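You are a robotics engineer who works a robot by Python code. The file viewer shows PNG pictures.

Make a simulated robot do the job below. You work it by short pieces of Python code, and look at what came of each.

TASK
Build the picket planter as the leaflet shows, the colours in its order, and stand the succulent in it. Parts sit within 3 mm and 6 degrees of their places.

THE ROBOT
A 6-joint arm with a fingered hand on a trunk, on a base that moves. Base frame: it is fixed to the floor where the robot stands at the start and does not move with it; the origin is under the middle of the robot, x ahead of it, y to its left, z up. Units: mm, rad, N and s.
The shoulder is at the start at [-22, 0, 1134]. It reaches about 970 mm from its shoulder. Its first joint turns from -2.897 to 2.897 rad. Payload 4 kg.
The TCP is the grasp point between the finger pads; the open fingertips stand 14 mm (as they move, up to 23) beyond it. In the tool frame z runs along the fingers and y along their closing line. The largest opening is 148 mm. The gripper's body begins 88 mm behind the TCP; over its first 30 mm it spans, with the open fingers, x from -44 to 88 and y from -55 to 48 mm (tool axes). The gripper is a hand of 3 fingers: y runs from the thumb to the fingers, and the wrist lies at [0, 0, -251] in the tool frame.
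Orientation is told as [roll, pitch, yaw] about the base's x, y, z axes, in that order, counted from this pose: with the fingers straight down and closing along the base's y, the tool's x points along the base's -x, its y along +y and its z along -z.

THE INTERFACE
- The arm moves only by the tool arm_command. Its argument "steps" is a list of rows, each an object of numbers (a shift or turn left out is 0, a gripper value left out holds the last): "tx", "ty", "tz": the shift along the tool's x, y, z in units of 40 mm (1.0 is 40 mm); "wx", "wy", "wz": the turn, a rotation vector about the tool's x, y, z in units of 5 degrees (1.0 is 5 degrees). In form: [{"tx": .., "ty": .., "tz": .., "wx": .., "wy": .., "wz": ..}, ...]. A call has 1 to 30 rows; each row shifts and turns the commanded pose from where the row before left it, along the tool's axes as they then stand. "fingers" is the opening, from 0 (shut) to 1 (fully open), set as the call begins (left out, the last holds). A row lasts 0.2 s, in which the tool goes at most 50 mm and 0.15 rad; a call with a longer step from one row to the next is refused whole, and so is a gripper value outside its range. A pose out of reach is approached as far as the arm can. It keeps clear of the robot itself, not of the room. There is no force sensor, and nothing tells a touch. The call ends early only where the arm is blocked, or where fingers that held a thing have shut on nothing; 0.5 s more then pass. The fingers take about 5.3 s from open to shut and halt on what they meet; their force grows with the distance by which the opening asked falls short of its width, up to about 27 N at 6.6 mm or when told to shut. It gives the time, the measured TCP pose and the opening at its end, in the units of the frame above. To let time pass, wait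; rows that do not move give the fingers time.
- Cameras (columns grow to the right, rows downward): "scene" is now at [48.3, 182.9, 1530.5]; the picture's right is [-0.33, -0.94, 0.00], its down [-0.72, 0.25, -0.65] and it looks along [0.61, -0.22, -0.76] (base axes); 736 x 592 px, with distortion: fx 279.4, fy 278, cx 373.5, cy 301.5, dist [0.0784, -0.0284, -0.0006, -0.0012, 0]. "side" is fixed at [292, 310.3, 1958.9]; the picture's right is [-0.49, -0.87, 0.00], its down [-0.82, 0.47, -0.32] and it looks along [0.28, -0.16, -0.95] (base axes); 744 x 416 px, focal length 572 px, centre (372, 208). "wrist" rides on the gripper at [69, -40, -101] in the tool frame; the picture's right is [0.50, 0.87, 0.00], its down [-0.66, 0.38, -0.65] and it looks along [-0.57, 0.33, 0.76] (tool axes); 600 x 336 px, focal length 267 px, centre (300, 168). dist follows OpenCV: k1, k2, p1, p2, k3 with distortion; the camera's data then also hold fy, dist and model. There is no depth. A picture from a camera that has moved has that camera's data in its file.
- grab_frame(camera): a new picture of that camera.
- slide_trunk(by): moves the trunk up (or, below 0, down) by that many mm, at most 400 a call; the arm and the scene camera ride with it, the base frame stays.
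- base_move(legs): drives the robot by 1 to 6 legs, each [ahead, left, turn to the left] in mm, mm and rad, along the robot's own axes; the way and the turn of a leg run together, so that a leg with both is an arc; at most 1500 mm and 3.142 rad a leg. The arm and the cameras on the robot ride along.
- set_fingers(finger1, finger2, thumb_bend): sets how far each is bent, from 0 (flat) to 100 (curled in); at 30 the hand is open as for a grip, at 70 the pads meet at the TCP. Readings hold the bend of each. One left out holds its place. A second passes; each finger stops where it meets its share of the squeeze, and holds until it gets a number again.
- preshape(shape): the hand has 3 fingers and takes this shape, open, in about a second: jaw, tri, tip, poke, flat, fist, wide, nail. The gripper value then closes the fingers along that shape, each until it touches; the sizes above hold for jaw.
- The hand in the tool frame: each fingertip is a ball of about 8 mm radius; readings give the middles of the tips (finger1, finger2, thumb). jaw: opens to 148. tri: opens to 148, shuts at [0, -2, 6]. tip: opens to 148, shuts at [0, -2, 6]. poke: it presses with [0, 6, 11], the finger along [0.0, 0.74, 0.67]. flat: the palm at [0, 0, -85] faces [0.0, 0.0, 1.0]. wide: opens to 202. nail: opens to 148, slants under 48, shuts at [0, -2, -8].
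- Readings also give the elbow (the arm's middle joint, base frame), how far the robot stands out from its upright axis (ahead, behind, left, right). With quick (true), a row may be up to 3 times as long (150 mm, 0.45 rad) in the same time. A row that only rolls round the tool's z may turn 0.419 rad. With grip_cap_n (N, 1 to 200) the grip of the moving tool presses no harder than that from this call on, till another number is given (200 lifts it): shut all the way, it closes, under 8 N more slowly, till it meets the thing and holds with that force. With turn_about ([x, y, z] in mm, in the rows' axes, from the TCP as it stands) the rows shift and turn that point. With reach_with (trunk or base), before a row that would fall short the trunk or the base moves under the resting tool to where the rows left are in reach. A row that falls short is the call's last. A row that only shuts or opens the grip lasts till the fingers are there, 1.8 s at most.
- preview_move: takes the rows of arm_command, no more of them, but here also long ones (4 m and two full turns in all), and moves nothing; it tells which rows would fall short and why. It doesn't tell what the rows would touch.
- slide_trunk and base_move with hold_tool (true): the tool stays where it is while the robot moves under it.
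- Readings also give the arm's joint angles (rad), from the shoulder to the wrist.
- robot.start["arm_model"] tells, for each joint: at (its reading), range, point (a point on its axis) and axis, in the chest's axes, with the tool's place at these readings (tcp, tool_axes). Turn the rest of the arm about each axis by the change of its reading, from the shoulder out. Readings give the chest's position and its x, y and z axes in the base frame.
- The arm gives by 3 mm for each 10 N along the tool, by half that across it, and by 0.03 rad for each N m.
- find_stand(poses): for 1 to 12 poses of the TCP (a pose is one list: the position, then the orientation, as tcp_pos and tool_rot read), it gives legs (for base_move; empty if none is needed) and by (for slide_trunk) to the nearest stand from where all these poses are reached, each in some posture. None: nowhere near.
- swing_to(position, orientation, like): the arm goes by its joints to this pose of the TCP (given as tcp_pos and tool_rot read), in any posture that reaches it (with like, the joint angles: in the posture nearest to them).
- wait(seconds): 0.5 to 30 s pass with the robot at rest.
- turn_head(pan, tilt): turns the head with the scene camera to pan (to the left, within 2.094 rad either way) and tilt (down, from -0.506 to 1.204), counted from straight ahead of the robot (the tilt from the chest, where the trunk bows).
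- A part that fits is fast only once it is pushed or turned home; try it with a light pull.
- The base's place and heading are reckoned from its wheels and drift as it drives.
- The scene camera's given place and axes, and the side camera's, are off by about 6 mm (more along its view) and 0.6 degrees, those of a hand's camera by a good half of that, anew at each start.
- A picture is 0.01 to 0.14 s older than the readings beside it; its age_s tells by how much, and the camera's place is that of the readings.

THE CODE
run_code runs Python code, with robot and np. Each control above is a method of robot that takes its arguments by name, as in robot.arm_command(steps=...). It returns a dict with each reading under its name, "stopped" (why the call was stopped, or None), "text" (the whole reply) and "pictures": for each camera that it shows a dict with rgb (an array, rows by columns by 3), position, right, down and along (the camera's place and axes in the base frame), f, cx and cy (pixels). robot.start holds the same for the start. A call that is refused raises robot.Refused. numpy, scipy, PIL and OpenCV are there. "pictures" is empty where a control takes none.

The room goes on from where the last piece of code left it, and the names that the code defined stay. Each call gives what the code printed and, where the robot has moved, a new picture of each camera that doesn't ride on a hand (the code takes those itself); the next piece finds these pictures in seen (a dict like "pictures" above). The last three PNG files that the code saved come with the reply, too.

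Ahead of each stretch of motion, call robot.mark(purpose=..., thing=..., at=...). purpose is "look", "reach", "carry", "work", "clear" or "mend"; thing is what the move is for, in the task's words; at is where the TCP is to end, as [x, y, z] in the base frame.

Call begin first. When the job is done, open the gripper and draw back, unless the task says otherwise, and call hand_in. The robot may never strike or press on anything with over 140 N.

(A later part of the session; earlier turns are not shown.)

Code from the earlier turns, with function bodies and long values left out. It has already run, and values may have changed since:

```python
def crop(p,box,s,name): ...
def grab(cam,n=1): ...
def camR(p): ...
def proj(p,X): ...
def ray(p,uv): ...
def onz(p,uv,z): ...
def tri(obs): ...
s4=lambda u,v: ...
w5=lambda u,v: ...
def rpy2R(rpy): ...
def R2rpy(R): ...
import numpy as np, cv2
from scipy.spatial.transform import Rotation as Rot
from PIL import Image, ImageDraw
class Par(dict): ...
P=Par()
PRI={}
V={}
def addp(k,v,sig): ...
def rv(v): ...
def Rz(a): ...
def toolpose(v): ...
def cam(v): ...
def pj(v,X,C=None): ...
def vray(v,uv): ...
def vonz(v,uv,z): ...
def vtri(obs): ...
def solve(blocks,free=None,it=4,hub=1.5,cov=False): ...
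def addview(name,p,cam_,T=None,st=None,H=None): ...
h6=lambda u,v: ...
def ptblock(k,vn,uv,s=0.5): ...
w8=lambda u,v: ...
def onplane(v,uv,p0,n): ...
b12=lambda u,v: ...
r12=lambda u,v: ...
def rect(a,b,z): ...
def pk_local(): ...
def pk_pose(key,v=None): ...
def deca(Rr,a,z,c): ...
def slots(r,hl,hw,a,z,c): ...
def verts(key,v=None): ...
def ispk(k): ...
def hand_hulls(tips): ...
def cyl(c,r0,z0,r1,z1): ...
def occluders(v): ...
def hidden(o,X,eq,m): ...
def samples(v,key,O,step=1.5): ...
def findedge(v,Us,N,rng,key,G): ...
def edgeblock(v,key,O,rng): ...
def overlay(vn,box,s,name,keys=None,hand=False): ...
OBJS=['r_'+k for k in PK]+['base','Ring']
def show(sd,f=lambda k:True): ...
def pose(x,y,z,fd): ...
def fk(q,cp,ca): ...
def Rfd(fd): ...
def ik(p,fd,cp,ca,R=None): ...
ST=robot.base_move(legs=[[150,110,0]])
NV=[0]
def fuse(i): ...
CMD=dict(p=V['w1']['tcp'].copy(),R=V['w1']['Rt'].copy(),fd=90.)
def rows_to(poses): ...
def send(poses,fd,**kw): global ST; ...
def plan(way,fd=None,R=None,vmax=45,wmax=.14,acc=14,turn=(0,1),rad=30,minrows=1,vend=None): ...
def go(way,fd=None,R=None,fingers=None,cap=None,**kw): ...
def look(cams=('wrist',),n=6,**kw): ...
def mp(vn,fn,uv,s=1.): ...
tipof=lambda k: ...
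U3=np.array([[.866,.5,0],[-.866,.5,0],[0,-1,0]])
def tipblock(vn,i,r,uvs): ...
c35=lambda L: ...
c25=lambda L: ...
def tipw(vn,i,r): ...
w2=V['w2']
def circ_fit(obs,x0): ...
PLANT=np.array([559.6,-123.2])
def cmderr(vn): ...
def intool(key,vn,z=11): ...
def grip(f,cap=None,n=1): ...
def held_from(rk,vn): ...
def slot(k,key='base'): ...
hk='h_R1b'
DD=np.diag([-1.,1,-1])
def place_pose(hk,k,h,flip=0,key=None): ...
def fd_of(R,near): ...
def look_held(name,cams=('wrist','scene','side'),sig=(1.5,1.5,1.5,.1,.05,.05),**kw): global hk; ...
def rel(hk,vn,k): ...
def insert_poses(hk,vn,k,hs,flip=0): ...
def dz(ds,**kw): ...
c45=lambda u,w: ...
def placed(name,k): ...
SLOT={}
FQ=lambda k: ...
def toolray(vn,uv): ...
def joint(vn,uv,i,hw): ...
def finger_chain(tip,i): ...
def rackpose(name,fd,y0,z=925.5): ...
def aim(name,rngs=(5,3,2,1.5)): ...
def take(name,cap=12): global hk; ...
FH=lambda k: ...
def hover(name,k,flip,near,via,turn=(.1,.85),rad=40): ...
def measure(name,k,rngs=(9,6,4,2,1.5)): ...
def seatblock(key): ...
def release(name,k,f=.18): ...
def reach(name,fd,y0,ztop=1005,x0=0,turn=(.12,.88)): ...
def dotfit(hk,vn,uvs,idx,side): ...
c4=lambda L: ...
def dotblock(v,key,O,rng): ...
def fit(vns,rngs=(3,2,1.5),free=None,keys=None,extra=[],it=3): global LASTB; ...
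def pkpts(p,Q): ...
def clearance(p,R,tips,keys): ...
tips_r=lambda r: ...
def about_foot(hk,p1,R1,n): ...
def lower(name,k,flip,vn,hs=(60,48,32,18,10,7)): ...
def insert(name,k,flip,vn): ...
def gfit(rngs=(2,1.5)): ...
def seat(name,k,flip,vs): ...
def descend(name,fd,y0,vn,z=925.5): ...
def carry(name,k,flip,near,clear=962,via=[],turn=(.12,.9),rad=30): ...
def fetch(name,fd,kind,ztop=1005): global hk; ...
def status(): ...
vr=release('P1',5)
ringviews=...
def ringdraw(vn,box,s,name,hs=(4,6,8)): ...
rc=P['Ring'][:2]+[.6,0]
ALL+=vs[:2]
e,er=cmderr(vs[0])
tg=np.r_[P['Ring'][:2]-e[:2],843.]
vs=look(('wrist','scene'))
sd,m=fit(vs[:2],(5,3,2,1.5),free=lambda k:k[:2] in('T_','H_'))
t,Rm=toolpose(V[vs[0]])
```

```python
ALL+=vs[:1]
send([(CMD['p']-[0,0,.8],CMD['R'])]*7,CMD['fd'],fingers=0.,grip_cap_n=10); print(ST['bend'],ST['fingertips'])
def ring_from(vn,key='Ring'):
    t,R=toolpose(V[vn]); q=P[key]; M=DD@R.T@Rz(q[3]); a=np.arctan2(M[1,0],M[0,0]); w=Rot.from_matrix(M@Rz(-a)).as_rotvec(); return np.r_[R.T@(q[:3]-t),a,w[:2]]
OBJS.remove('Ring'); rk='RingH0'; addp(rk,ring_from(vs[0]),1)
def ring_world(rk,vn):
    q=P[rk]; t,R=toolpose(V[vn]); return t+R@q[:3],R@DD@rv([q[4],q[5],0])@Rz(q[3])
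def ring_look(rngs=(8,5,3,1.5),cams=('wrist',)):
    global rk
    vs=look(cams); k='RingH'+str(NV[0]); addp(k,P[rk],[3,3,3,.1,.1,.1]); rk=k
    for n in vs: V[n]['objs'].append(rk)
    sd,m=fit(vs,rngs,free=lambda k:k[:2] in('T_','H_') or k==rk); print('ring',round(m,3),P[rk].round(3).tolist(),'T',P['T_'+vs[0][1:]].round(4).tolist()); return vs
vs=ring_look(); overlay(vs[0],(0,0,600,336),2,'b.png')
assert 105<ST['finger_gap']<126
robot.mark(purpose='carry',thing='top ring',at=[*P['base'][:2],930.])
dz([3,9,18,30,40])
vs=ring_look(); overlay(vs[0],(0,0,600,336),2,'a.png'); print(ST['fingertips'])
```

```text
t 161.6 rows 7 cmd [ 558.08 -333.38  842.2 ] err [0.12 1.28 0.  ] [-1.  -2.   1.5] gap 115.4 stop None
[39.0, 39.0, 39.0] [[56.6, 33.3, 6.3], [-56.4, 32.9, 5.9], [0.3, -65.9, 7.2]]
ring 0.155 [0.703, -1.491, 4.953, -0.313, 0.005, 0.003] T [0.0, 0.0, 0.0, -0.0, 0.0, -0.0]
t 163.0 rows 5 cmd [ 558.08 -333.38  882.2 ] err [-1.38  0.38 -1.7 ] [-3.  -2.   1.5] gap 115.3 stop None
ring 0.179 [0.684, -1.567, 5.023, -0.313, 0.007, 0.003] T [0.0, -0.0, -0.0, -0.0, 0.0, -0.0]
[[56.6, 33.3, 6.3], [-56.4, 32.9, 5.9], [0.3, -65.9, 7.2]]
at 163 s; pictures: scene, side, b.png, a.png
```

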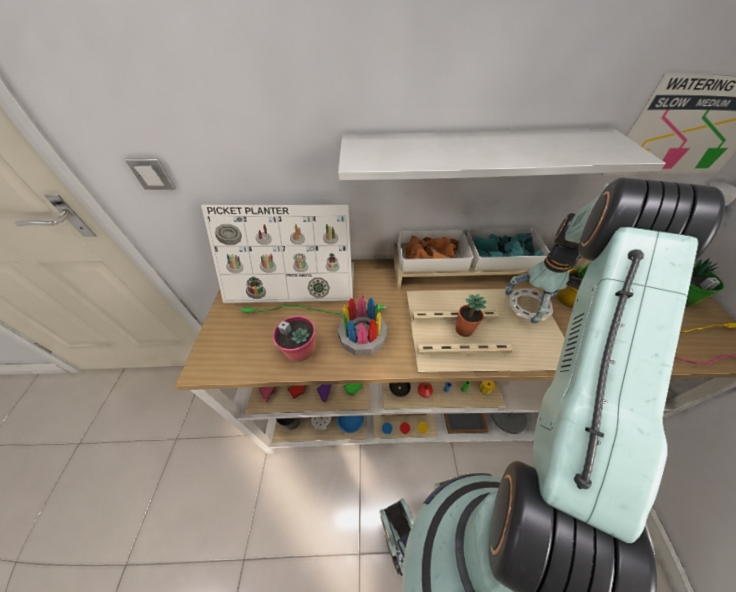

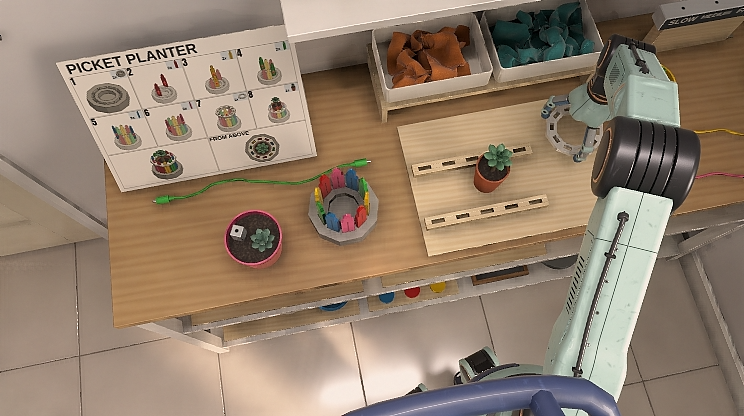

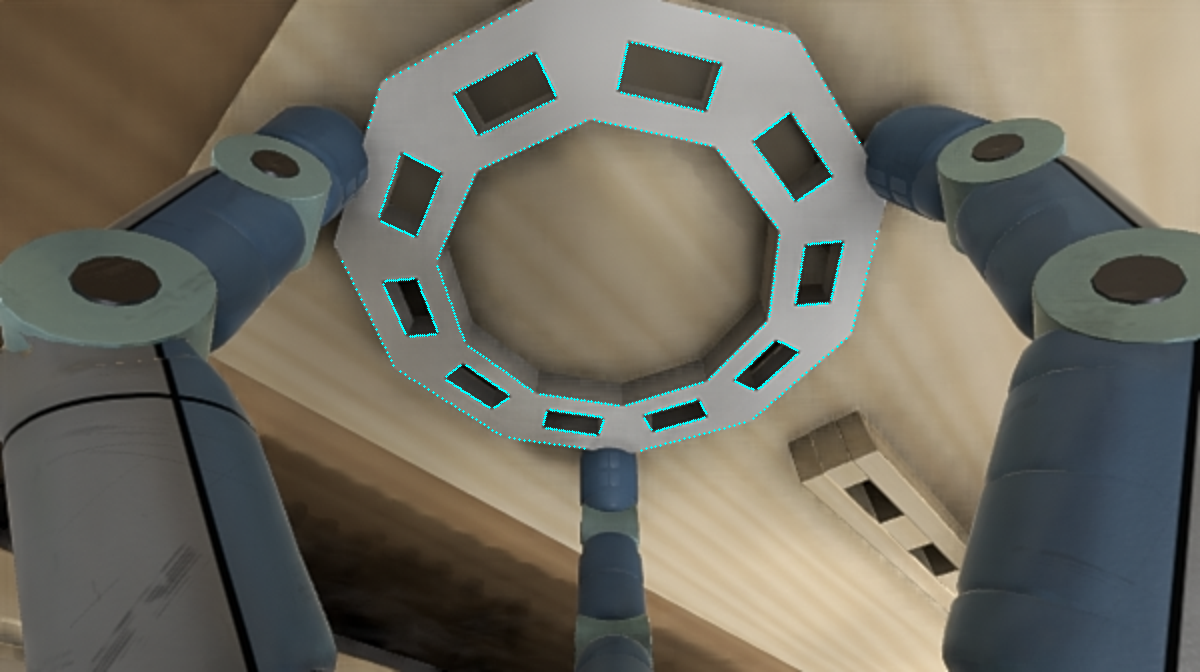

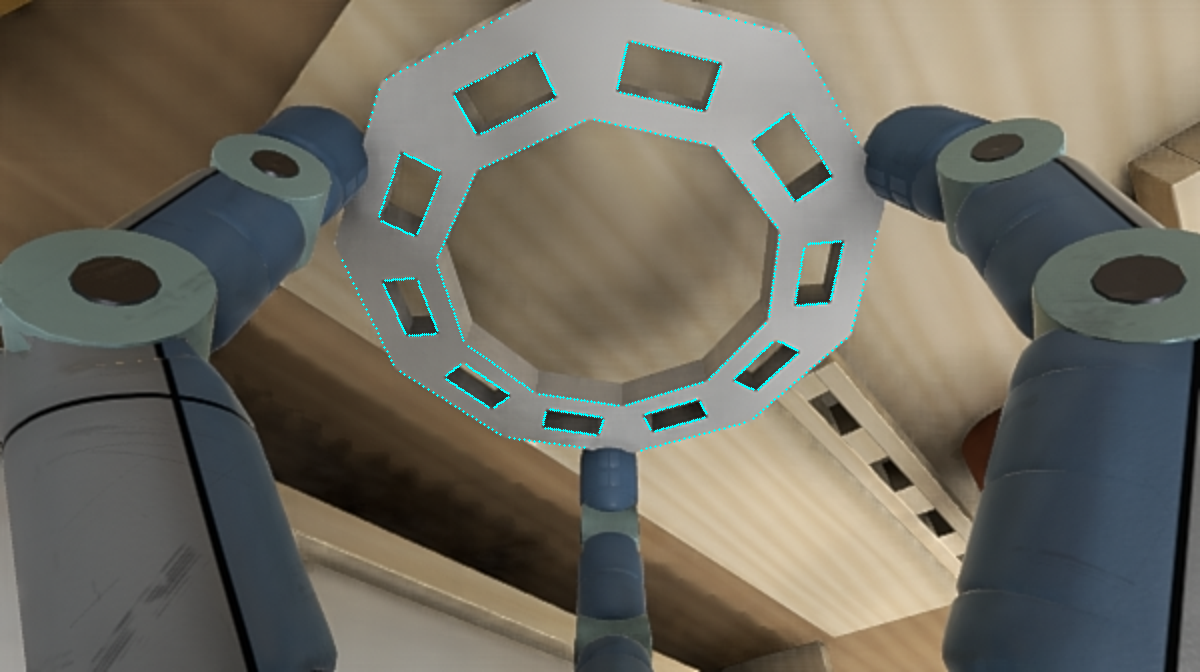

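```python
def ring_pose(z):
    q=P[rk]; M=DD@rv([q[4],q[5],0])@Rz(q[3]); tips=np.array([verts(k)[8:16].mean(0)[:2] for k in SLOT]); c=tips.mean(0)
    a=np.mean([np.angle(np.exp(1j*(np.arctan2(*(t-c)[::-1])-np.radians(36*s)))) for t,s in zip(tips,SLOT.values())])
    R=Rz(a)@M.T; return np.r_[c,z]-R@q[:3],R,c,a
p,R,c,a=ring_pose(965); print(p,c,a,fd_of(R,90))
go([[*CMD['p'][:2],1018],[*p[:2],1018],p+[.4,0,.8]],fd=fd_of(R,90),R=R,rad=50,acc=9,vmax=42)
def ring_rel(vn):
    p,Q=ring_world(rk,vn); _,_,c,a=ring_pose(0); return p-[*c,0],np.degrees(Rot.from_matrix(Q@Rz(-a)).as_rotvec())
vs=ring_look((5,3,2,1.5),('wrist','scene')); print(ring_rel(vs[0]),cmderr(vs[0]))
overlay(vs[0],(130,0,480,250),3.8,'a.png'); overlay(vs[1],(315,260,415,360),9,'b.png')
```

```text
[651.1  172.13 970.01] [650.46 170.51] -0.2932516277752838 91.1393418909882
t 167.6 rows 21 cmd [651.5  172.13 970.81] err [-0.7  -0.23 -2.51] [ 1.3 -2.1 -4.9] gap 116.4 stop None
ring 0.161 [0.716, -1.577, 5.235, -0.312, 0.004, -0.003] T [0.1362, 0.1448, 0.0742, -0.0007, 0.0002, -0.0023]
(array([  0.34,   0.  , 963.69]), array([-0.21, -0.48, -0.41])) (array([-0.03,  0.01, -1.9 ]), array([-0.  , -0.  , -0.01]))
at 168 s; pictures: scene, side, a.png, b.png
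```

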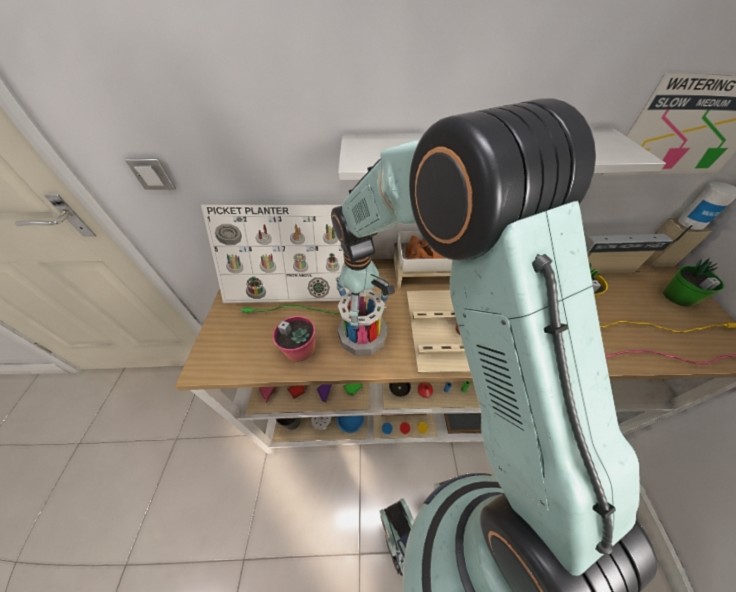

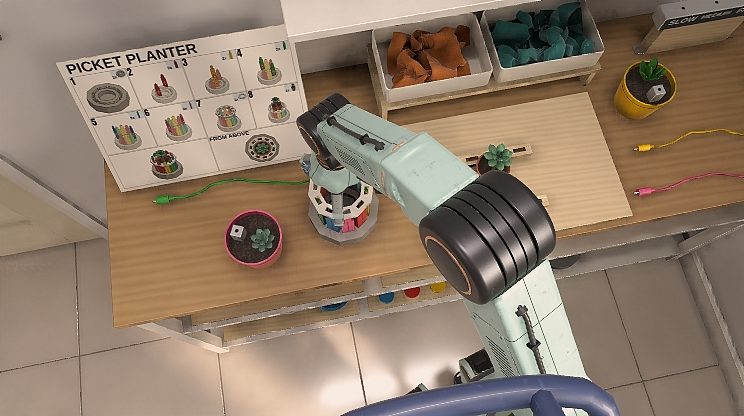

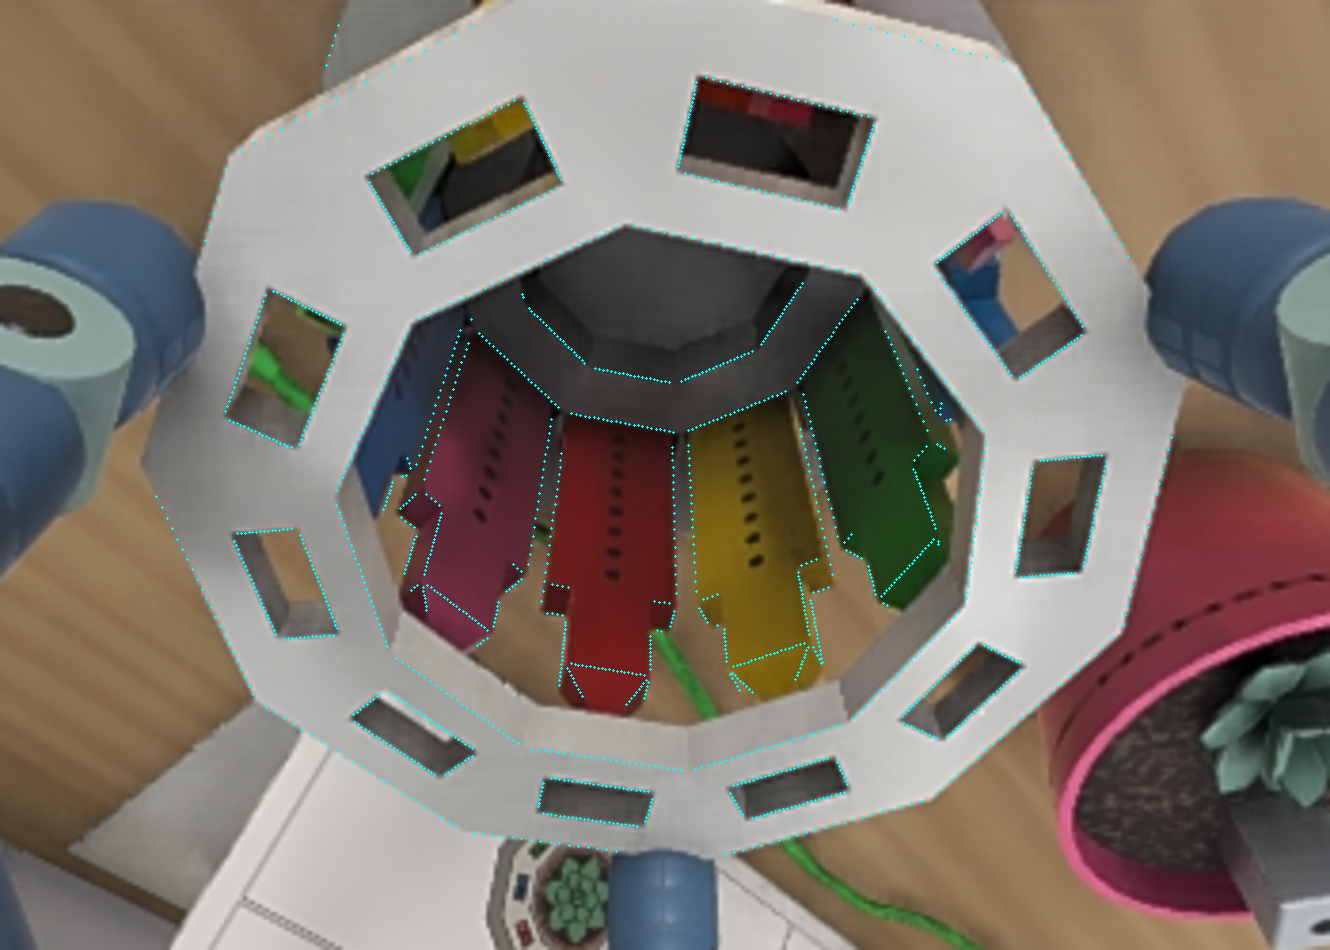

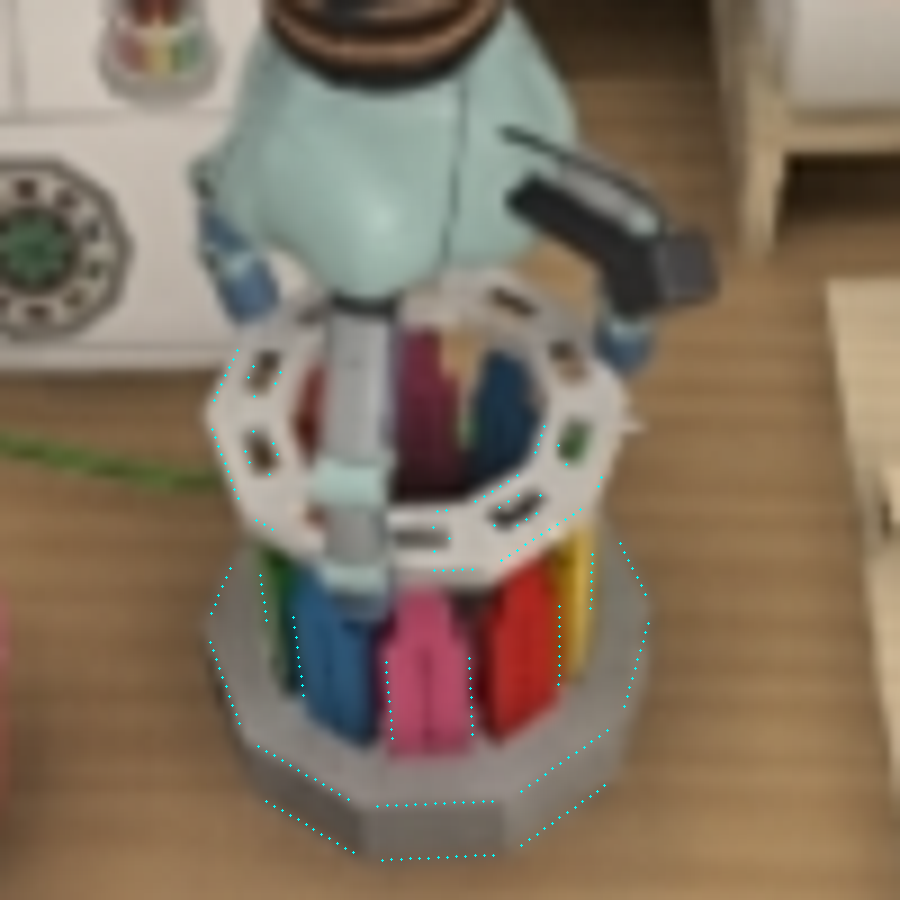

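```python
def ring_to(zs,vn):
    e,er=cmderr(vn); ps=[]
    for z in zs:
        p,R,_,_=ring_pose(z); ps.append((p-e*.8,rv(-er*.6)@R))
    send(ps,fd_of(ps[-1][1],90))
robot.mark(purpose='work',thing='top ring',at=[*CMD['p'][:2],931.])
ring_to([960,955,951,948,945,941,937,934],vs[0])
vs=ring_look((6,4,2,1.5),('wrist','scene')); print(ring_rel(vs[0]),cmderr(vs[0]))
overlay(vs[0],(130,0,480,250),3.5,'a.png')
```

```text
t 169.5 rows 8 cmd [651.19 172.11 940.75] err [ 0.51 -0.21 -1.65] [-2.4 -0.6 -4.6] gap 116.4 stop None
ring 0.189 [0.566, -1.515, 5.287, -0.313, 0.006, -0.001] T [-0.3668, 0.1775, 0.7153, 0.0005, -0.0011, 0.0011]
(array([  0.69,  -0.38, 935.16]), array([ 0.12,  0.07, -0.01])) (array([ 0.52, -0.43, -0.31]), array([-0., -0., -0.]))
at 170 s; pictures: scene, side, a.png
```

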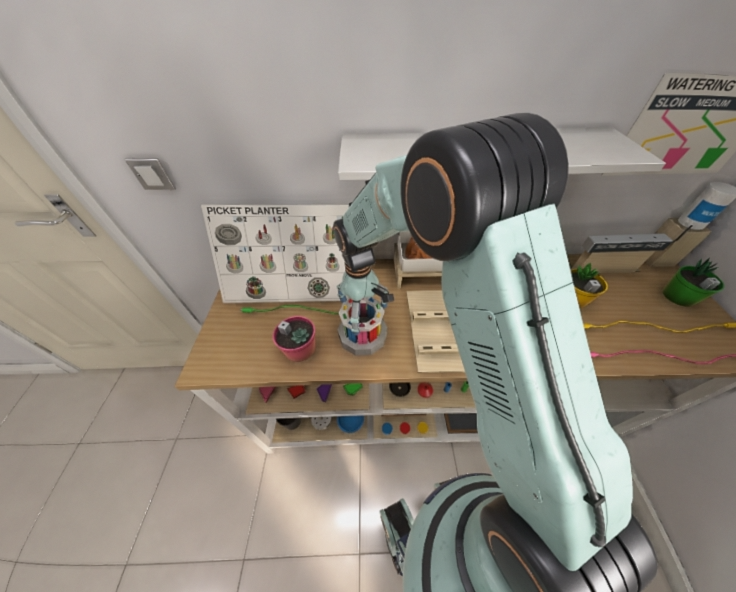

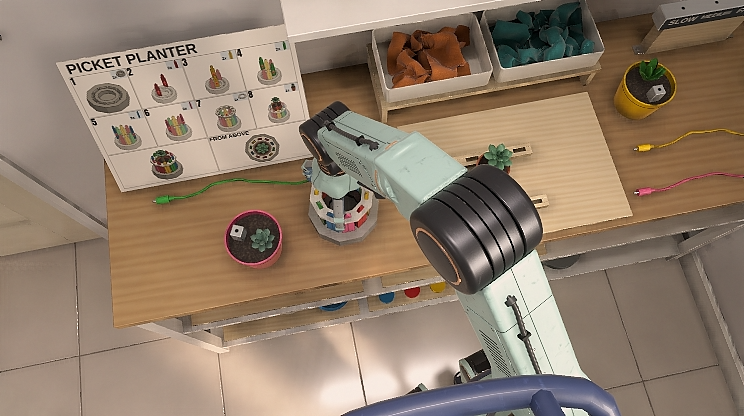

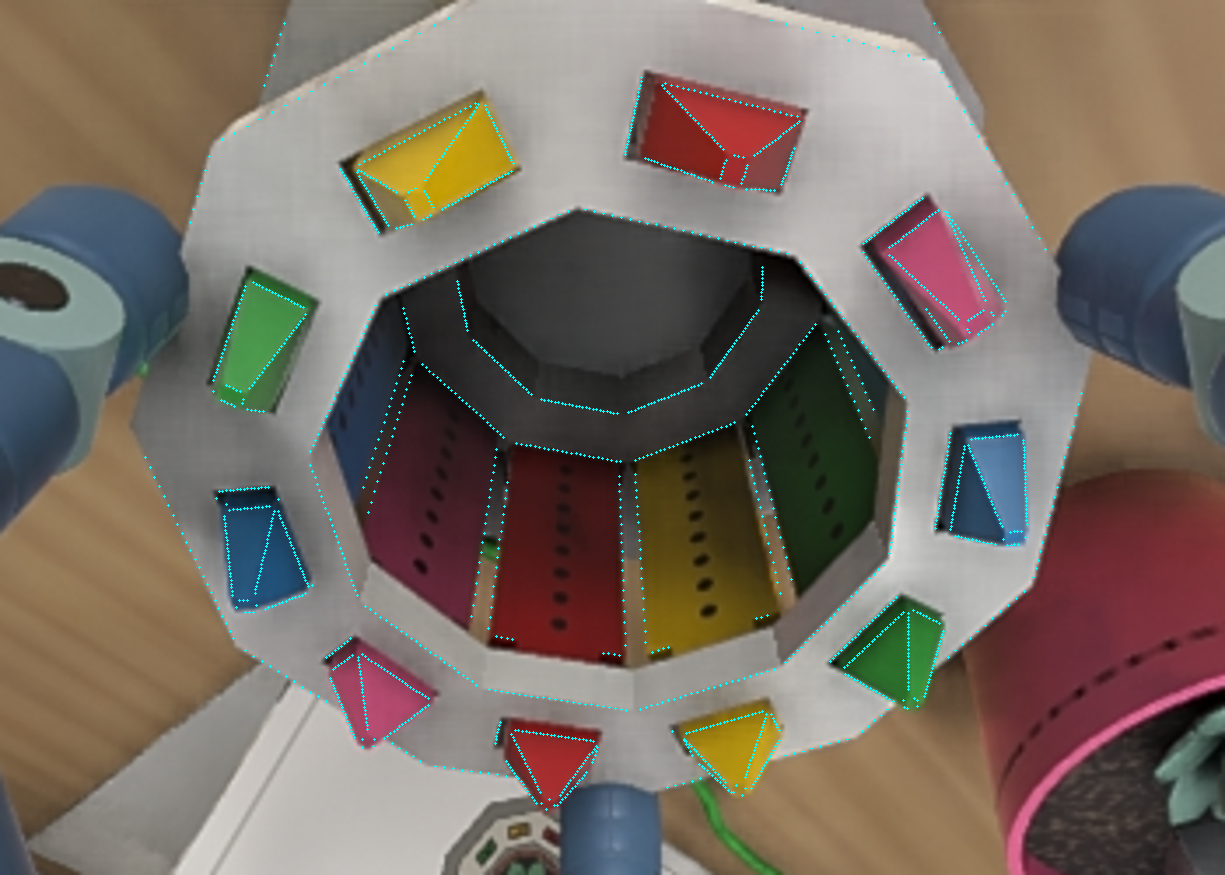

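```python
ring_to([931,927.5,925,923,922],vs[0])
vs=ring_look((6,4,2,1.5),('wrist','scene')); print(ring_rel(vs[0]),cmderr(vs[0]),ST['fingertips'])
overlay(vs[0],(130,0,480,250),3.5,'a.png')
crop(V['w52'],(150,120,330,336),4,'b.png') if 'w52' in V else None
def plantviews():
    out=[]
    for n in V:
        if n[0]=='w':
            u=pj(V[n],[[*PLANT,910],[*PLANT,960]])
            if ((u>0)&(u<[600,336])).all(): out.append((n,np.linalg.norm(cam(V[n])[0]-[*PLANT,940]).round(),(cam(V[n])[0][2]).round(),u.round().tolist()))
    return out
for o in plantviews(): print(o)
```

```text
t 170.6 rows 5 cmd [650.59 172.41 927.53] err [ 0.01 -0.81  1.77] [ 2.  -0.6 -3.2] gap 116.1 stop None
ring 0.192 [0.688, -1.411, 4.666, -0.314, 0.004, -0.004] T [-0.1707, 0.5364, 0.7055, 0.0008, -0.0006, 0.0005]
(array([ -0.67,   0.15, 925.45]), array([ 0.  , -0.18, -0.08])) (array([-0.13, -0.32,  2.59]), array([ 0., -0., -0.])) [[56.9, 32.8, 6.2], [-56.4, 32.9, 5.9], [0.3, -65.9, 7.2]]
('w0', np.float64(388.0), np.float64(1196.0), [[214.0, 178.0], [204.0, 204.0]])
('w1', np.float64(305.0), np.float64(1197.0), [[158.0, 44.0], [134.0, 61.0]])
('w2', np.float64(178.0), np.float64(1073.0), [[498.0, 28.0], [567.0, 58.0]])
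('w5', np.float64(166.0), np.float64(1066.0), [[494.0, 22.0], [567.0, 52.0]])
('w13', np.float64(86.0), np.float64(1022.0), [[328.0, 13.0], [347.0, 59.0]])
('w18', np.float64(246.0), np.float64(1062.0), [[298.0, 234.0], [297.0, 286.0]])
('w22', np.float64(384.0), np.float64(1095.0), [[394.0, 205.0], [405.0, 239.0]])
('w23', np.float64(363.0), np.float64(1036.0), [[412.0, 246.0], [427.0, 289.0]])
('w24', np.float64(363.0), np.float64(1036.0), [[412.0, 246.0], [427.0, 289.0]])
('w25', np.float64(361.0), np.float64(1036.0), [[425.0, 252.0], [442.0, 296.0]])
('w26', np.float64(355.0), np.float64(1016.0), [[428.0, 271.0], [445.0, 320.0]])
('w27', np.float64(355.0), np.float64(1015.0), [[429.0, 273.0], [446.0, 322.0]])
('w28', np.float64(169.0), np.float64(1065.0), [[228.0, 136.0], [210.0, 187.0]])
('w29', np.float64(140.0), np.float64(1022.0), [[214.0, 180.0], [186.0, 260.0]])
('w30', np.float64(454.0), np.float64(1117.0), [[242.0, 298.0], [236.0, 334.0]])
('w34', np.float64(223.0), np.float64(1063.0), [[169.0, 190.0], [142.0, 243.0]])
('w36', np.float64(359.0), np.float64(1100.0), [[435.0, 245.0], [453.0, 286.0]])
('w42', np.float64(441.0), np.float64(1114.0), [[111.0, 249.0], [91.0, 286.0]])
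('w48', np.float64(388.0), np.float64(1101.0), [[293.0, 277.0], [291.0, 315.0]])
('w52', np.float64(158.0), np.float64(1022.0), [[227.0, 206.0], [207.0, 284.0]])
('w53', np.float64(157.0), np.float64(1022.0), [[228.0, 205.0], [207.0, 284.0]])
('w58', np.float64(148.0), np.float64(1003.0), [[149.0, 210.0], [94.0, 310.0]])
('w59', np.float64(148.0), np.float64(1003.0), [[150.0, 211.0], [95.0, 312.0]])
('w60', np.float64(404.0), np.float64(1100.0), [[152.0, 256.0], [132.0, 294.0]])
at 171 s; pictures: scene, side, a.png, b.png
```

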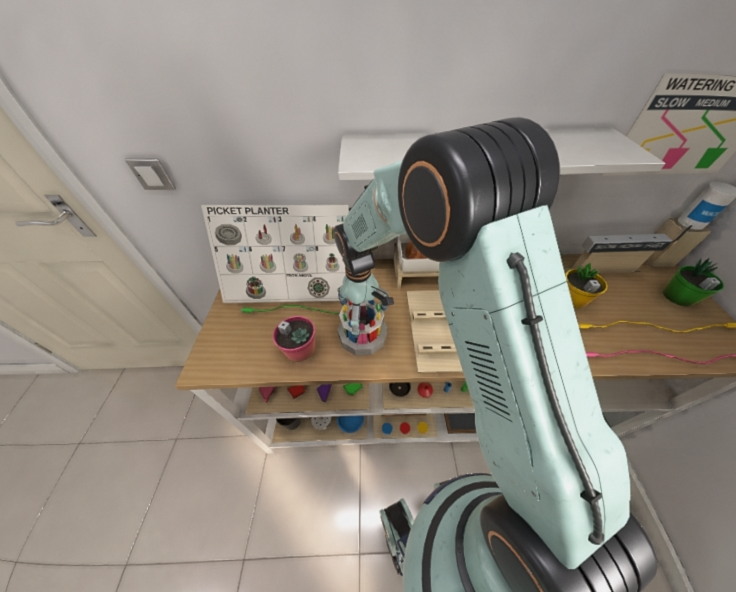

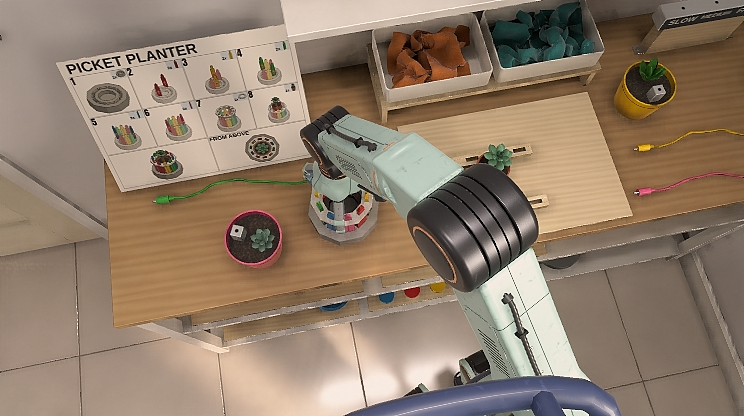

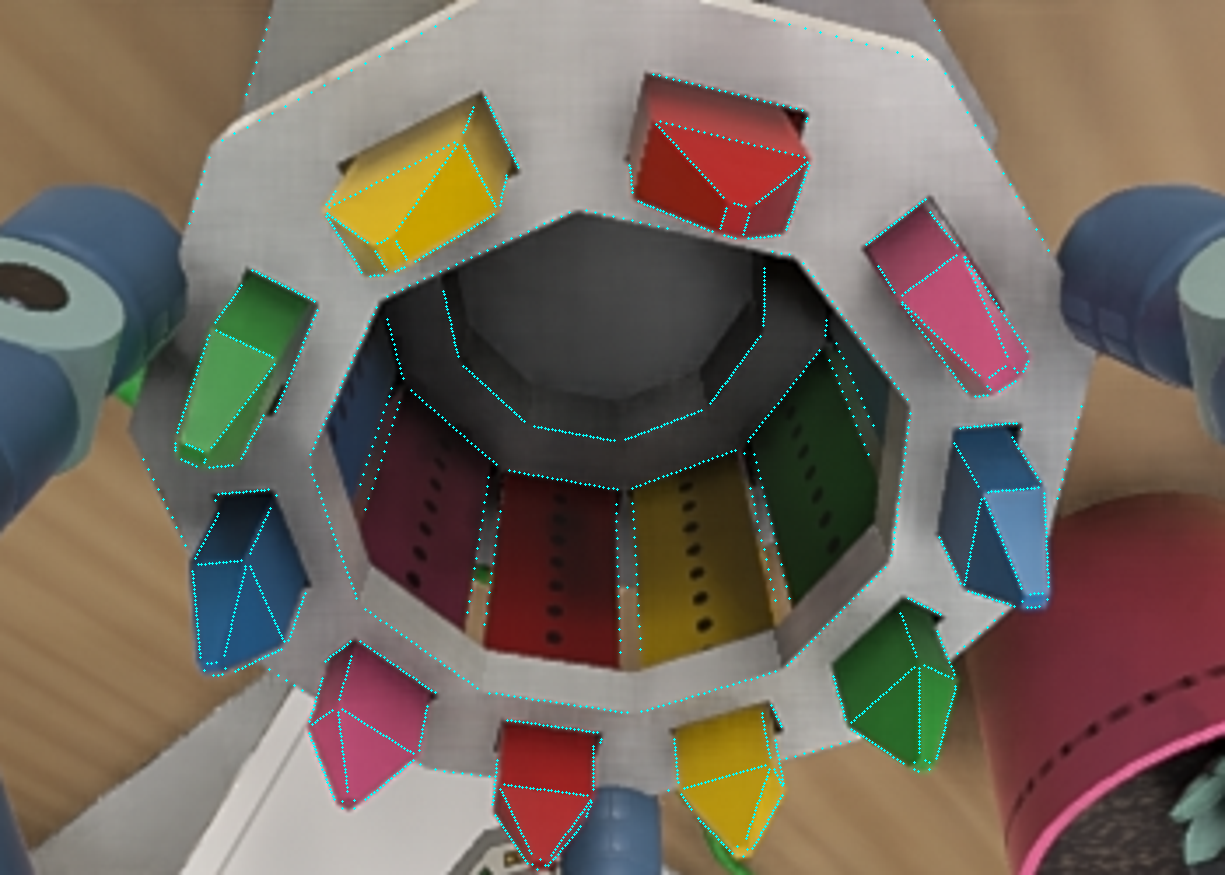

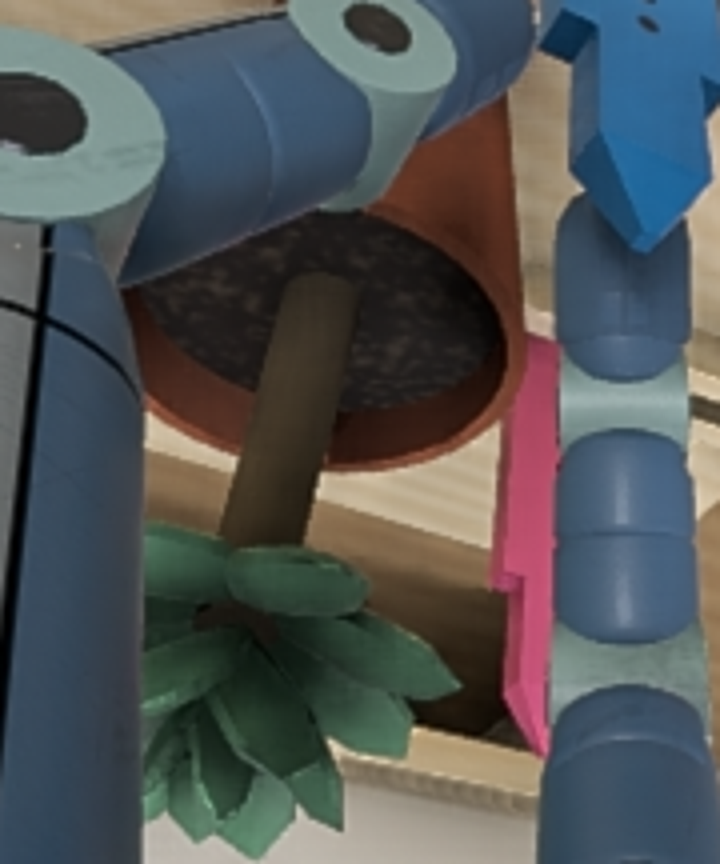

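```python
ALL+=[vs[0]]
c52=lambda u,w:np.array([150+u/4,120+w/4])
def pol(X): d=X[:2]-PLANT; return np.round([np.hypot(*d),np.degrees(np.arctan2(d[1],d[0])),X[2]],1)
for nm,obs in dict(L2=[('w12',np.array([1042,40])/2.5),('w52',c52(460,686))],L5=[('w13',c45(283,40)),('w2',c35([(1070,400)])[0])],L0=[('w13',c45(775,733)),('w12',np.array([792,250])/2.5)],L6=[('w13',c45(415,540)),('w12',np.array([655,165])/2.5),('w2',c35([(1262,398)])[0])],
  M=[('w13',c45(1302,522)),('w52',c52(408,757))],M2=[('w13',c45(968,742)),('w52',c52(343,828))],M3=[('w13',c45(452,265)),('w2',c35([(1228,398)])[0])],stem=[('w52',c52(322,290)),('w2',c35([(1008,80)])[0])]).items():
    X,e=vtri([(V[n],u) for n,u in obs]); print(nm,X,pol(X),e)
def axisdist(vn,uv):
    o,d=vray(V[vn],uv); s=((PLANT-o[:2])@d[:2])/(d[:2]@d[:2]); X=o+s*d; return np.round([np.cross(d[:2]/np.linalg.norm(d[:2]),X[:2]-PLANT),X[2]],1)
print('stem',[axisdist('w52',c52(*u)) for u in [(282,300),(357,310),(222,535),(307,540)]])
print('pot',[axisdist('w28',np.array(u)/2) for u in [(375,195),(410,160),(440,133),(548,170),(551,280)]])
print('rim',circ_fit([(V['w52'],c52(*u)) for u in [(150,408),(230,452),(340,472),(440,452),(515,395),(520,320),(470,255),(400,212)]]+[(w2,u) for u in c35([(878,0),(838,90),(826,180),(850,250),(900,288),(980,299),(1300,10)])],[558,-123,912,35]))
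print('foot',[pol(vonz(V['w29'],np.array([150+u/3,w/3]),829)) for u,w in [(205,252),(255,238),(310,250),(345,285)]])
v=V['w44']
for n in ('w44','w38'):
  print(n,toolpose(V[n])[0])
for z in (842,840,838,836): print(z,[np.hypot(*(vonz(V['w38'],u,z)[:2]-P['base'][:2])).round(1) for u in c4([(137,132),(178,255),(276,345),(390,372),(490,332)])])
crop(V['w28'],(150,40,300,250),5,'a.png'); crop(V['w58'],(0,100,260,336),4,'b.png'); crop(V['w26'],(385,235,485,336),9,'c.png')
```

```text
L2 [553.05 -95.17 964.17] [ 28.8 103.2 964.2] [array([0., 0.]), array([-0., -0.])]
L5 [ 554.51 -152.66  958.33] [ 29.9 -99.8 958.3] [array([3.2, 0.9]), array([-0.9,  1.2])]
L0 [ 589.35 -122.19  961.28] [ 29.8   1.9 961.3] [array([ 1.7, -0.1]), array([-1.2,  0.1])]
L6 [ 579.5  -146.    959.18] [ 30.3 -48.9 959.2] [array([ 2.6, -0.4]), array([-1.5, -0.1]), array([0.2, 0.3])]
M [566.77 -99.7  967.09] [ 24.6  73.  967.1] [array([0.5, 0.3]), array([-0.2, -0.2])]
M2 [ 585.43 -108.98  967.46] [ 29.5  28.8 967.5] [array([10.5,  6.8]), array([-4.8, -4.4])]
M3 [ 558.27 -142.9   973.37] [ 19.7 -93.9 973.4] [array([2.8, 1.1]), array([-1.2,  1. ])]
stem [ 559.71 -123.1   898.6 ] [  0.2  40.9 898.6] [array([0.3, 0.1]), array([-0.3,  0.4])]
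stem [array([ -5.8, 902.9]), array([  6.1, 901.5]), array([ -4.4, 944.7]), array([  6.4, 943.4])]
pot [array([-34.5, 899.6]), array([-31.7, 864.3]), array([-27.9, 826.1]), array([ 24.5, 811. ]), array([ 32.5, 907.1])]
rim (array([ 559.21, -122.72,  910.98,   33.38]), np.float64(0.9138583727096545))
foot [array([ 25.2,  40. , 829. ]), array([ 25.8,   9.4, 829. ]), array([ 26.9, -20.3, 829. ]), array([ 26. , -46.9, 829. ])]
w44 [642.9  217.14 930.38]
w38 [651.88 117.74 912.91]
842 [np.float64(29.6), np.float64(28.9), np.float64(28.5), np.float64(29.4), np.float64(30.8)]
840 [np.float64(30.3), np.float64(29.9), np.float64(29.6), np.float64(30.2), np.float64(31.2)]
838 [np.float64(31.1), np.float64(31.0), np.float64(30.7), np.float64(31.1), np.float64(31.6)]
836 [np.float64(31.9), np.float64(32.1), np.float64(31.8), np.float64(31.9), np.float64(32.0)]
at 171 s; pictures: a.png, b.png, c.png
```

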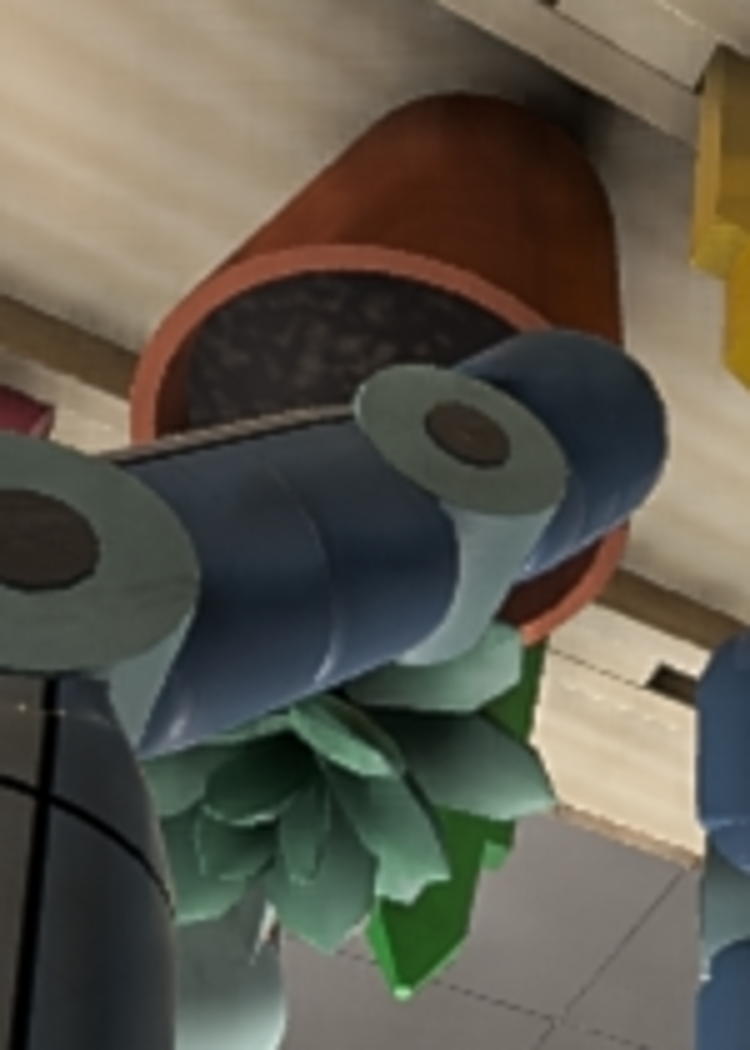

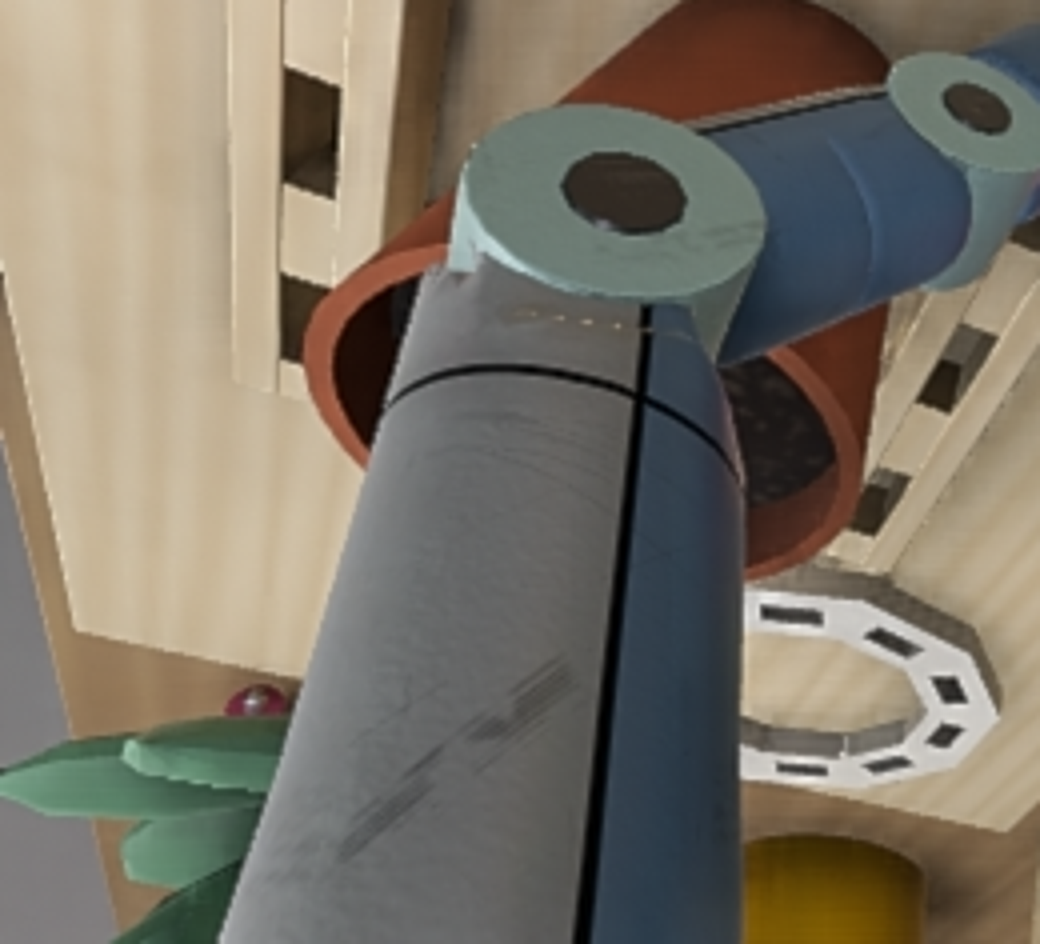

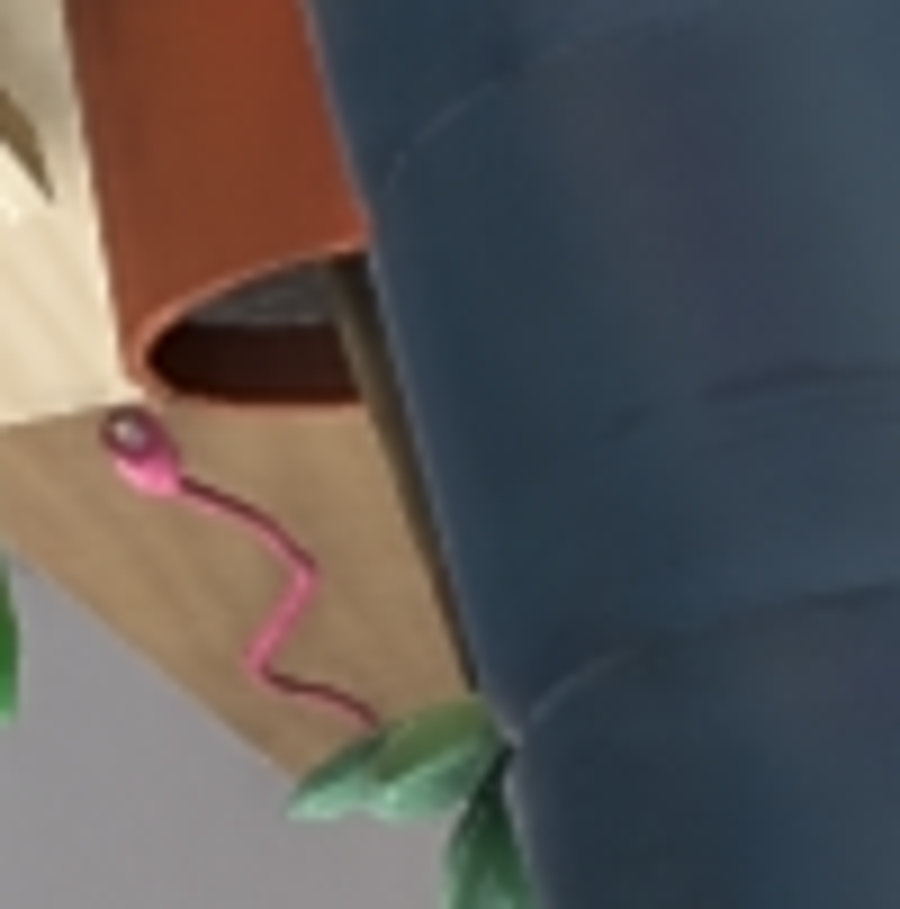

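```python
from scipy.spatial import cKDTree
sp=Rot.random(250,random_state=0).apply([1,0,0])
def leaf(a,rc,zc,hl,pitch): return ((sp*[hl,8.5,2.5])@rv([0,-np.radians(pitch),0]).T+[rc,0,zc])@Rz(np.radians(a)).T
LEAF=np.vstack([leaf(2+k*360/7,16,956.5,15,17) for k in range(7)]+[leaf(a,13,962,14,38) for a in range(0,360,30)])
RIM=np.array([[r*np.cos(a),r*np.sin(a),911] for a in np.linspace(0,6.28,90) for r in(30.5,33.5)])
def chainpts(r,z,fd):
    R=Rfd(fd); A=[]
    for i in range(3):
        u,ch=finger_chain(U3[i]*r+[0,0,5.5],i); A+=[np.linspace(a,b,14) for a,b in zip(ch,ch[1:])]
    return np.vstack(A)@R.T+[0,0,z]
TL=cKDTree(LEAF); TR=cKDTree(RIM)
for fd in range(70,112,3): print(fd,[round(TL.query(chainpts(12,z,fd))[0].min()-8.3,1) for z in (918,921,924,927)],round(TL.query(chainpts(36,965,fd))[0].min()-8.3,1))
print('rim',[[round(TR.query(chainpts(r,z,90))[0].min()-8.3,1) for r in (12,20,26,32,42)] for z in (918,921,924,927)])
bc=np.r_[P['base'][:2],0]
FEN=np.vstack([pkpts(*pk_pose(k)) for k in SLOT]+[np.linspace(a,b,12) for X in [deca(40,P['base'][2],926,bc)] for a,b in zip(X,np.roll(X,1,0))])-bc; TF=cKDTree(FEN)
rs=list(range(12,46,3)); print('     ',rs)
for z in range(927,990,3):
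    print(z,' '.join('%5.1f/%4.1f'%(TL.query(chainpts(r,z-7,91))[0].min()-8.3,min(TF.query(chainpts(r,z,91))[0].min()-8.3,20)) for r in rs))
```

```text
70 [np.float64(6.2), np.float64(4.3), np.float64(2.4), np.float64(0.5)] -1.7
73 [np.float64(5.9), np.float64(4.0), np.float64(2.2), np.float64(0.4)] -1.9
76 [np.float64(5.6), np.float64(3.7), np.float64(1.8), np.float64(-0.0)] -2.3
79 [np.float64(5.5), np.float64(3.6), np.float64(1.7), np.float64(-0.1)] -2.4
82 [np.float64(5.6), np.float64(3.7), np.float64(1.8), np.float64(-0.0)] -2.2
85 [np.float64(5.7), np.float64(3.8), np.float64(2.0), np.float64(0.1)] -2.0
88 [np.float64(6.0), np.float64(4.1), np.float64(2.3), np.float64(0.4)] -1.6
91 [np.float64(5.8), np.float64(4.5), np.float64(2.7), np.float64(0.9)] -2.0
94 [np.float64(5.6), np.float64(5.0), np.float64(3.2), np.float64(1.5)] -2.4
97 [np.float64(5.5), np.float64(5.1), np.float64(3.7), np.float64(2.3)] -2.4
100 [np.float64(5.7), np.float64(5.4), np.float64(3.9), np.float64(2.5)] -2.1
103 [np.float64(6.1), np.float64(5.5), np.float64(4.1), np.float64(2.7)] -1.9
106 [np.float64(6.0), np.float64(5.7), np.float64(4.3), np.float64(3.0)] -1.8
109 [np.float64(5.7), np.float64(5.3), np.float64(3.9), np.float64(2.5)] -2.1
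rim [[np.float64(4.8), np.float64(-0.2), np.float64(-4.1), np.float64(-6.2), np.float64(0.3)], [np.float64(7.1), np.float64(2.1), np.float64(-1.9), np.float64(-3.6), np.float64(1.3)], [np.float64(9.4), np.float64(4.3), np.float64(0.4), np.float64(-0.6), np.float64(3.0)], [np.float64(11.7), np.float64(6.6), np.float64(3.1), np.float64(2.3), np.float64(5.2)]]
      [12, 15, 18, 21, 24, 27, 30, 33, 36, 39, 42, 45]
927   5.1/ 4.1   6.5/ 2.4   8.1/ 0.6   9.6/-1.3  11.1/-3.2  12.4/-4.8  13.8/-6.1  15.1/-7.4  16.0/-7.6  16.8/-7.8  17.6/-7.4  18.4/-7.0
930   3.3/ 5.2   4.7/ 3.5   6.3/ 1.7   7.8/-0.3   9.4/-2.2  10.9/-4.0  12.4/-5.6  13.9/-6.3  15.4/-7.8  16.8/-7.7  18.3/-7.7  19.7/-7.2
933   1.5/ 6.4   3.0/ 4.7   4.5/ 2.8   6.1/ 0.8   7.8/-1.2   9.3/-2.9  11.0/-4.3  12.6/-5.5  14.2/-6.7  15.8/-7.6  17.4/-7.6  18.9/-7.3
936  -0.3/ 7.6   1.2/ 5.8   2.8/ 3.9   4.4/ 1.9   6.1/-0.1   7.8/-1.5   9.6/-2.8  11.3/-4.0  13.1/-5.6  14.8/-7.7  16.5/-7.5  18.1/-7.5
939  -2.0/ 8.8  -0.6/ 6.9   1.1/ 5.0   2.7/ 3.0   4.5/ 1.2   6.3/-0.2   8.2/-1.4  10.0/-2.6  11.9/-4.6  13.8/-6.8  15.6/-7.5  17.4/-7.7
942  -3.7/10.0  -2.3/ 8.1  -0.6/ 6.1   1.1/ 4.2   2.8/ 2.5   4.8/ 1.2   6.8/ 0.1   8.8/-1.2  10.8/-3.5  12.8/-5.9  14.7/-8.0  16.6/-8.1
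945  -5.3/11.2  -3.9/ 9.3  -2.2/ 7.2  -0.6/ 5.4   1.2/ 3.9   3.3/ 2.7   5.4/ 1.5   7.5/ 0.3   9.6/-2.2  11.7/-4.7  13.8/-7.3  15.8/-7.4
948  -6.5/12.5  -5.2/10.5  -3.7/ 8.6  -2.2/ 6.9  -0.3/ 5.5   1.8/ 4.2   4.0/ 3.0   6.2/ 1.6   8.5/-0.9  10.7/-3.5  12.9/-6.0  15.1/-7.9
951  -7.4/13.9  -6.8/12.0  -5.3/10.3  -3.8/ 8.7  -1.9/ 7.2   0.3/ 5.8   2.6/ 4.4   5.0/ 2.9   7.3/ 0.3   9.7/-2.3  12.0/-4.9  14.3/-7.5
954  -7.5/15.6  -7.7/13.8  -6.4/12.3  -4.9/10.6  -3.1/ 9.1  -1.0/ 7.5   1.3/ 6.0   3.7/ 4.2   6.1/ 1.6   8.5/-1.0  10.9/-3.7  13.4/-6.4
957  -7.5/17.6  -7.9/15.9  -7.9/14.3  -5.9/12.6  -4.2/11.0  -2.2/ 9.4   0.0/ 7.8   2.4/ 5.6   4.8/ 2.9   7.3/ 0.2   9.8/-2.5  12.3/-4.7
960  -7.8/19.7  -7.8/18.1  -7.5/16.4  -7.1/14.7  -5.3/13.0  -3.4/11.3  -1.2/ 9.5   1.1/ 6.9   3.6/ 4.2   6.1/ 1.7   8.6/-0.5  11.2/-2.0
963  -7.7/20.0  -7.8/20.0  -8.0/18.5  -7.6/16.8  -6.5/15.0  -4.5/13.3  -2.4/10.9  -0.1/ 8.3   2.3/ 5.9   4.9/ 3.7   7.3/ 2.0   9.7/ 0.9
966  -8.0/20.0  -8.0/20.0  -7.8/20.0  -8.0/18.9  -7.5/17.1  -5.5/15.0  -3.6/12.5  -1.4/10.1   1.0/ 8.0   3.2/ 6.1   5.6/ 4.7   8.3/ 3.9
969  -8.1/20.0  -8.1/20.0  -7.8/20.0  -7.8/20.0  -8.0/19.1  -7.2/16.7  -5.3/14.4  -3.1/12.2  -0.9/10.3   1.7/ 8.7   4.4/ 7.5   7.3/ 6.8
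972  -7.9/20.0  -8.0/20.0  -7.6/20.0  -7.7/20.0  -7.8/20.0  -7.6/18.6  -7.0/16.4  -4.8/14.5  -2.0/12.8   0.9/11.4   3.8/10.4   6.8/ 9.8
975  -7.9/20.0  -8.2/20.0  -7.8/20.0  -6.9/20.0  -6.4/20.0  -7.0/20.0  -6.6/18.7  -4.7/16.9  -2.0/15.4   0.9/14.2   3.8/13.3   6.8/12.8
978  -7.2/20.0  -7.8/20.0  -7.9/20.0  -7.9/20.0  -6.0/20.0  -4.1/20.0  -3.7/20.0  -2.7/19.5  -0.7/18.1   1.8/17.0   4.5/16.2   7.4/15.8
981  -5.0/20.0  -6.5/20.0  -7.7/20.0  -7.9/20.0  -7.2/20.0  -4.9/20.0  -2.1/20.0  -0.1/20.0   1.4/20.0   3.4/19.9   5.9/19.2   8.5/18.8
984  -2.4/20.0  -4.2/20.0  -5.6/20.0  -6.8/20.0  -7.5/20.0  -5.1/20.0  -2.1/20.0   0.8/20.0   3.7/20.0   5.5/20.0   7.6/20.0  10.0/20.0
987  -0.0/20.0  -1.5/20.0  -3.0/20.0  -4.2/20.0  -4.5/20.0  -3.4/20.0  -1.1/20.0   1.6/20.0   4.4/20.0   7.3/20.0   9.8/20.0  11.9/20.0
at 171 s; pictures: none, as the robot has not moved
```

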